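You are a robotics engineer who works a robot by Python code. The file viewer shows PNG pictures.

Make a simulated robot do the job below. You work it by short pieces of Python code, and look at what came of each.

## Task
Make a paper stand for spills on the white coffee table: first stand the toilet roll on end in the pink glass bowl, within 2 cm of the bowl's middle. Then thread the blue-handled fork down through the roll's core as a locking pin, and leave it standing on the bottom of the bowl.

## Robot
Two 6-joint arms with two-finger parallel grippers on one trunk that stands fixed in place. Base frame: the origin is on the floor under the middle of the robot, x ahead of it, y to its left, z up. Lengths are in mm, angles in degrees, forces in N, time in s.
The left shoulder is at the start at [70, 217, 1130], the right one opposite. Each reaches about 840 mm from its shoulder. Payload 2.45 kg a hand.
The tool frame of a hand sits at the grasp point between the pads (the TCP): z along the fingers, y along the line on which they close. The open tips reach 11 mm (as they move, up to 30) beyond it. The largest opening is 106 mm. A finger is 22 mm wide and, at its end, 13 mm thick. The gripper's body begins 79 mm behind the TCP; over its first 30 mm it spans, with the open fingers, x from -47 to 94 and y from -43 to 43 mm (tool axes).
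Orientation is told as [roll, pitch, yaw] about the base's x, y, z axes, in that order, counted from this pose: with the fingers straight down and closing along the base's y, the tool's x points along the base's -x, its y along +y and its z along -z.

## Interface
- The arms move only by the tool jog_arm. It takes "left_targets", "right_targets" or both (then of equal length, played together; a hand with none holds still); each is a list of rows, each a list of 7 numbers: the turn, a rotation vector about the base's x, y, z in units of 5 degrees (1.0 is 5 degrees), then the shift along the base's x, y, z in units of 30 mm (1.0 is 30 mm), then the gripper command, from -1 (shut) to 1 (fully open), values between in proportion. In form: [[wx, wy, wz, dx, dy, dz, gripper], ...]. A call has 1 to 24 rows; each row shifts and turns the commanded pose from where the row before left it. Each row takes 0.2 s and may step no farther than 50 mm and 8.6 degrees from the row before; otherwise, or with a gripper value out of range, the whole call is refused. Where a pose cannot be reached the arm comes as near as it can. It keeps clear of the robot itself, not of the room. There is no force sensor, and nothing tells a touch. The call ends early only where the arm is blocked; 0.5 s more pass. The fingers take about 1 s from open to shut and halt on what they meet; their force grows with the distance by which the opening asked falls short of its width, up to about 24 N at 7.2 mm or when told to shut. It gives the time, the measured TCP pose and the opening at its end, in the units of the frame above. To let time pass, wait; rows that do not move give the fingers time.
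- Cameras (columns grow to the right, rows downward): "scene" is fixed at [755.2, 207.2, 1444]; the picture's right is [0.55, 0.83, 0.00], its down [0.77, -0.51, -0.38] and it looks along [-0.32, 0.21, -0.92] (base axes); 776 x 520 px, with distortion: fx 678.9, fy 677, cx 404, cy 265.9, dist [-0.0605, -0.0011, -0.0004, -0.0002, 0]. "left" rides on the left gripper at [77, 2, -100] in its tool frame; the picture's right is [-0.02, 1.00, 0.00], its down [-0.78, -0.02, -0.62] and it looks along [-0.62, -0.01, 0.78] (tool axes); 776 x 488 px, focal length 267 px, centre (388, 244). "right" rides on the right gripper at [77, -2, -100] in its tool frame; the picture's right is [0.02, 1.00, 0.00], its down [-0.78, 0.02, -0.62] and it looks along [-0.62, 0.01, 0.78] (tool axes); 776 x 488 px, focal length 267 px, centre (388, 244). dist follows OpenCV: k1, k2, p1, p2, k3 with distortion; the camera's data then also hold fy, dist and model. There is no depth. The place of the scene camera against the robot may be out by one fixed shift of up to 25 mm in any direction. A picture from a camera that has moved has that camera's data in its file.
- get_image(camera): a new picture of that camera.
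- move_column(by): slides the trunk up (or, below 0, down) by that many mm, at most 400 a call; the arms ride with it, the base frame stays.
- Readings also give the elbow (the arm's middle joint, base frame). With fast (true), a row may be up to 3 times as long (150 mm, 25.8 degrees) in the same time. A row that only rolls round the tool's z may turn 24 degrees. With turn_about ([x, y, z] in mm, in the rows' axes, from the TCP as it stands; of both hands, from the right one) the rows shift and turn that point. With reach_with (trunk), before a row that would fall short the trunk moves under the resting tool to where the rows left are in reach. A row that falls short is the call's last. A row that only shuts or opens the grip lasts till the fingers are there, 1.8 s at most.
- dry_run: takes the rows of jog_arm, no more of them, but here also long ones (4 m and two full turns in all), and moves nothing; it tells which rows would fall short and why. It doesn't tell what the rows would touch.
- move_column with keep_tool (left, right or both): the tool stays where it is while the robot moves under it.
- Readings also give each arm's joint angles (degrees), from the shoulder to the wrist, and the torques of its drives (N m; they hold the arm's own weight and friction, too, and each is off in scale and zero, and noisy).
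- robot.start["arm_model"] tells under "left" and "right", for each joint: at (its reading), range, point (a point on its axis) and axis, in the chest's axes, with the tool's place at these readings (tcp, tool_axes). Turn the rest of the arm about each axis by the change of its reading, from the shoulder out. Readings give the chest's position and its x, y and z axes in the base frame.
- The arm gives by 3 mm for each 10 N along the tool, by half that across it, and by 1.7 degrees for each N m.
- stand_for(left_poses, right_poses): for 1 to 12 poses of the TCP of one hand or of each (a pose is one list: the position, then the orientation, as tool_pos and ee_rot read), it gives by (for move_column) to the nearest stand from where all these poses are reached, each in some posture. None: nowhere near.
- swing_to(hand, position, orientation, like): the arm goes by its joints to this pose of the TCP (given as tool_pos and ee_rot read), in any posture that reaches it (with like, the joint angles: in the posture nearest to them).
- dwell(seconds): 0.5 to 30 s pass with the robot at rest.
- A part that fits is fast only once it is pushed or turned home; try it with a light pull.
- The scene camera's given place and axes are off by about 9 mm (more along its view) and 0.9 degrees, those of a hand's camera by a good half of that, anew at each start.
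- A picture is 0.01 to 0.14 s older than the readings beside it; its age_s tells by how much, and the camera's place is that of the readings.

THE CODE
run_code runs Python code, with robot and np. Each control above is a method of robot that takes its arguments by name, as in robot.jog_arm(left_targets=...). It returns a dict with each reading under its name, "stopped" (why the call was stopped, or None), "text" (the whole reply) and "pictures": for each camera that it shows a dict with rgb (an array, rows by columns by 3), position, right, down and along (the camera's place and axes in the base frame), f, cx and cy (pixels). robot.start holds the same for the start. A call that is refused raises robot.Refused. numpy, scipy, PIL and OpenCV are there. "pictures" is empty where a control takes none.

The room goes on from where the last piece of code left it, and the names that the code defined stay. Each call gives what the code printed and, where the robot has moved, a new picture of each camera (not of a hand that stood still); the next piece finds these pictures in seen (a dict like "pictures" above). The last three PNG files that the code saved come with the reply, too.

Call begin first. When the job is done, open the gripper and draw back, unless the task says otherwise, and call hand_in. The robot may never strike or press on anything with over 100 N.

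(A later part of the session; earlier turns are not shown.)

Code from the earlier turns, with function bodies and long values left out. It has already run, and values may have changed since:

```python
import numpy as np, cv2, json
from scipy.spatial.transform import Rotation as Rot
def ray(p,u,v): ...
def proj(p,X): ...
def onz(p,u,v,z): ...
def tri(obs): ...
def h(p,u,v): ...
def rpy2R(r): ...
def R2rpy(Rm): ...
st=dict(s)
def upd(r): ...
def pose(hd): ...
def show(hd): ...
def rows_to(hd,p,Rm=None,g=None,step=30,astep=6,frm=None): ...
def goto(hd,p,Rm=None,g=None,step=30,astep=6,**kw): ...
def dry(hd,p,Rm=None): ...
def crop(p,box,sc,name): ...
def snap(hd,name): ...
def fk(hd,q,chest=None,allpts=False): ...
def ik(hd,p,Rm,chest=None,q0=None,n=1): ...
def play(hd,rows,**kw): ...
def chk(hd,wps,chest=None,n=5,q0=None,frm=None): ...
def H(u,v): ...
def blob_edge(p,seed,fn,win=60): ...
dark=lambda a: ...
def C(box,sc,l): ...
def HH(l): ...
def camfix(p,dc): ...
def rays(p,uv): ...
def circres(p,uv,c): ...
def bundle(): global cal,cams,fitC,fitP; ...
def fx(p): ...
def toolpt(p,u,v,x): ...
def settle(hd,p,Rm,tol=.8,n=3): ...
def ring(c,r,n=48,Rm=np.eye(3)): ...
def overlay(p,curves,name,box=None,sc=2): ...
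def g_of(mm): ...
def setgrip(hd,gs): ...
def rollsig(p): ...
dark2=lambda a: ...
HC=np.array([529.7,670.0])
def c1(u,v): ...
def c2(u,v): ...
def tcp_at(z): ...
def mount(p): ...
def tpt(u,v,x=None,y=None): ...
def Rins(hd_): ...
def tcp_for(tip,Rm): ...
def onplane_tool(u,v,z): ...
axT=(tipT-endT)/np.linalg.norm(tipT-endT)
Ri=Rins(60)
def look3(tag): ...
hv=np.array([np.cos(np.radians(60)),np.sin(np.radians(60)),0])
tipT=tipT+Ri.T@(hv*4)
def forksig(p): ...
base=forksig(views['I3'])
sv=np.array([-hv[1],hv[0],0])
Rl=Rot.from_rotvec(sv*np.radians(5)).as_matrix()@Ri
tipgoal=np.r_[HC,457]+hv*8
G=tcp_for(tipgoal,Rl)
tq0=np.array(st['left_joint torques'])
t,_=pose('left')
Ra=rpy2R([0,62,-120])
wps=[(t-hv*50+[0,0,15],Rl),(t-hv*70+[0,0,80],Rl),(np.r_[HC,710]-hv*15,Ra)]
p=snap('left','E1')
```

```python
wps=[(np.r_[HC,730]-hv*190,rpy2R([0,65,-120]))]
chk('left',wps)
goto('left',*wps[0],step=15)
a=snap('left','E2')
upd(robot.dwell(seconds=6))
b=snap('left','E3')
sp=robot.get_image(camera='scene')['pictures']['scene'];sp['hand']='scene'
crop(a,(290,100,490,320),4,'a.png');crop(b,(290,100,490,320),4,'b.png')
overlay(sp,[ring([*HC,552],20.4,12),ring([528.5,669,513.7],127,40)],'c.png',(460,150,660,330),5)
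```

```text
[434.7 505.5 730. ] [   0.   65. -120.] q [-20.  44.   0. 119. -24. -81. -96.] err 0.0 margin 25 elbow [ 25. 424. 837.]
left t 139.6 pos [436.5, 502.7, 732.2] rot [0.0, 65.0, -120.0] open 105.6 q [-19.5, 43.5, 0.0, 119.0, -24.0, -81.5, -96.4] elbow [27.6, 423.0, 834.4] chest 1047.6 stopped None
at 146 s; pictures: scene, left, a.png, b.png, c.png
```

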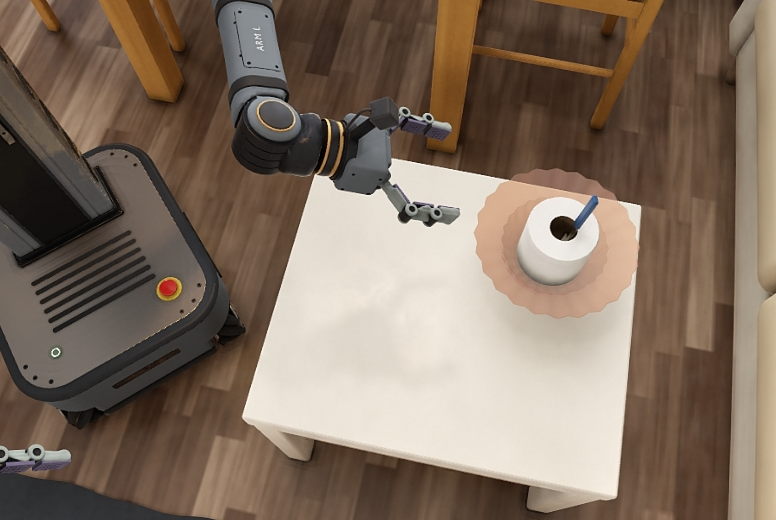

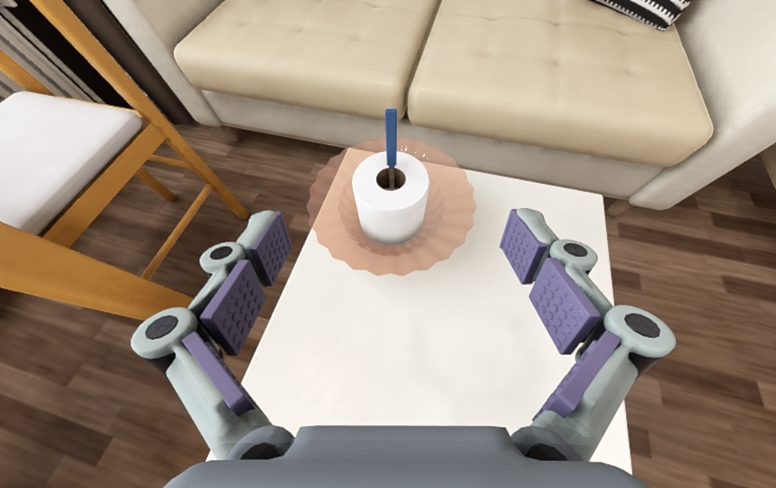

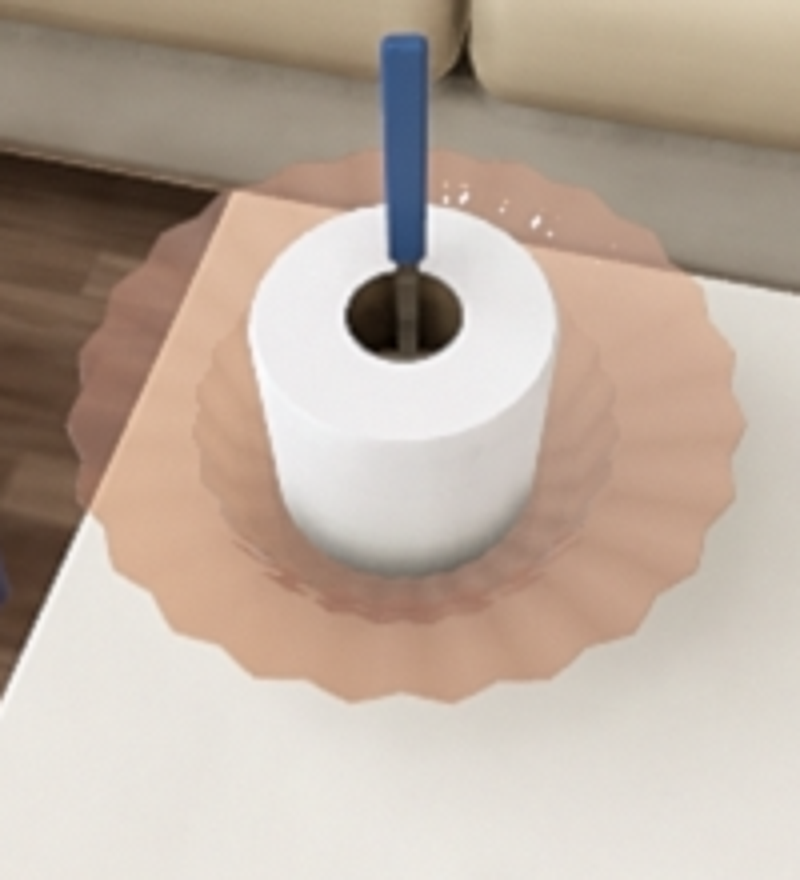

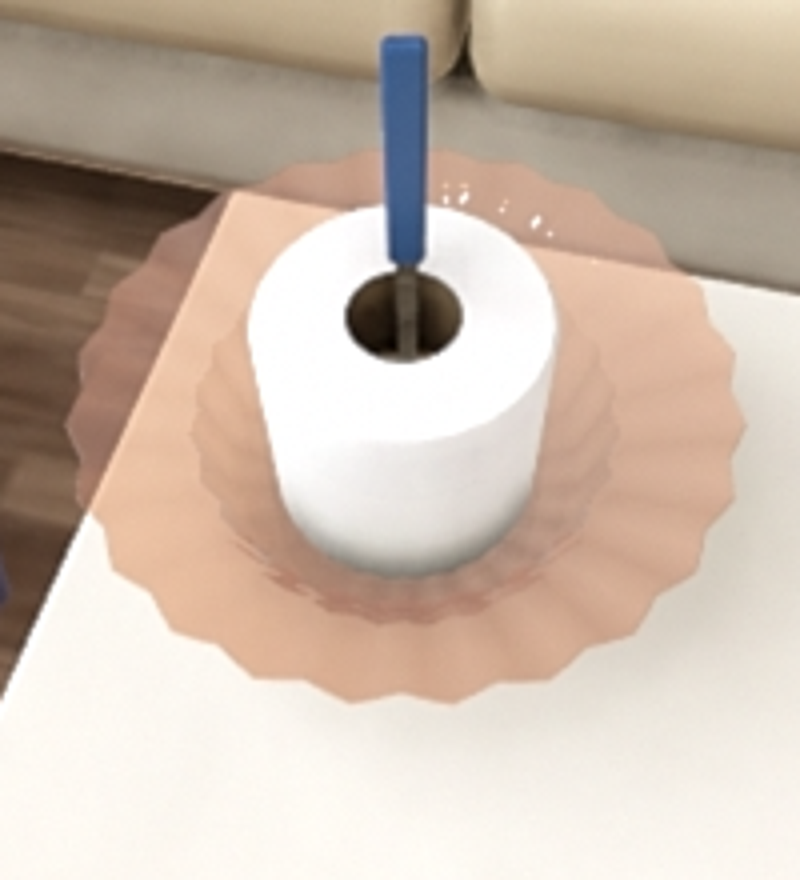

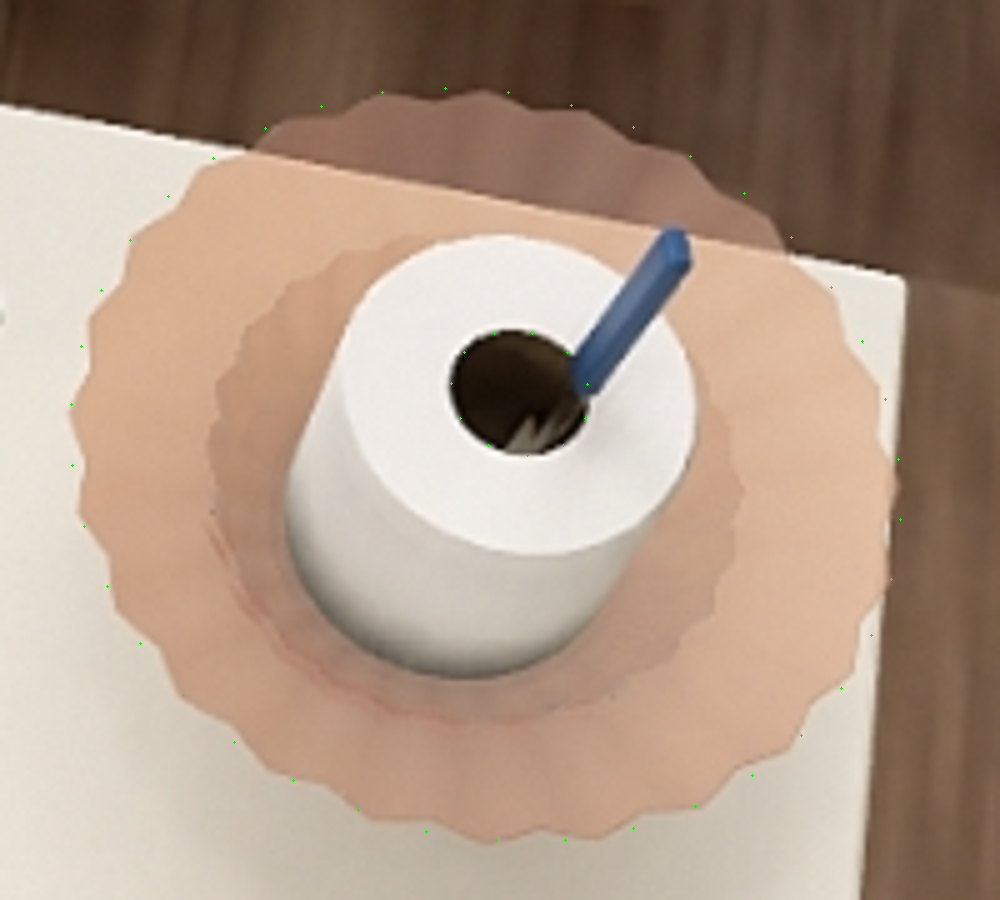

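Request:
hand_in()

```text
Handed in.
```

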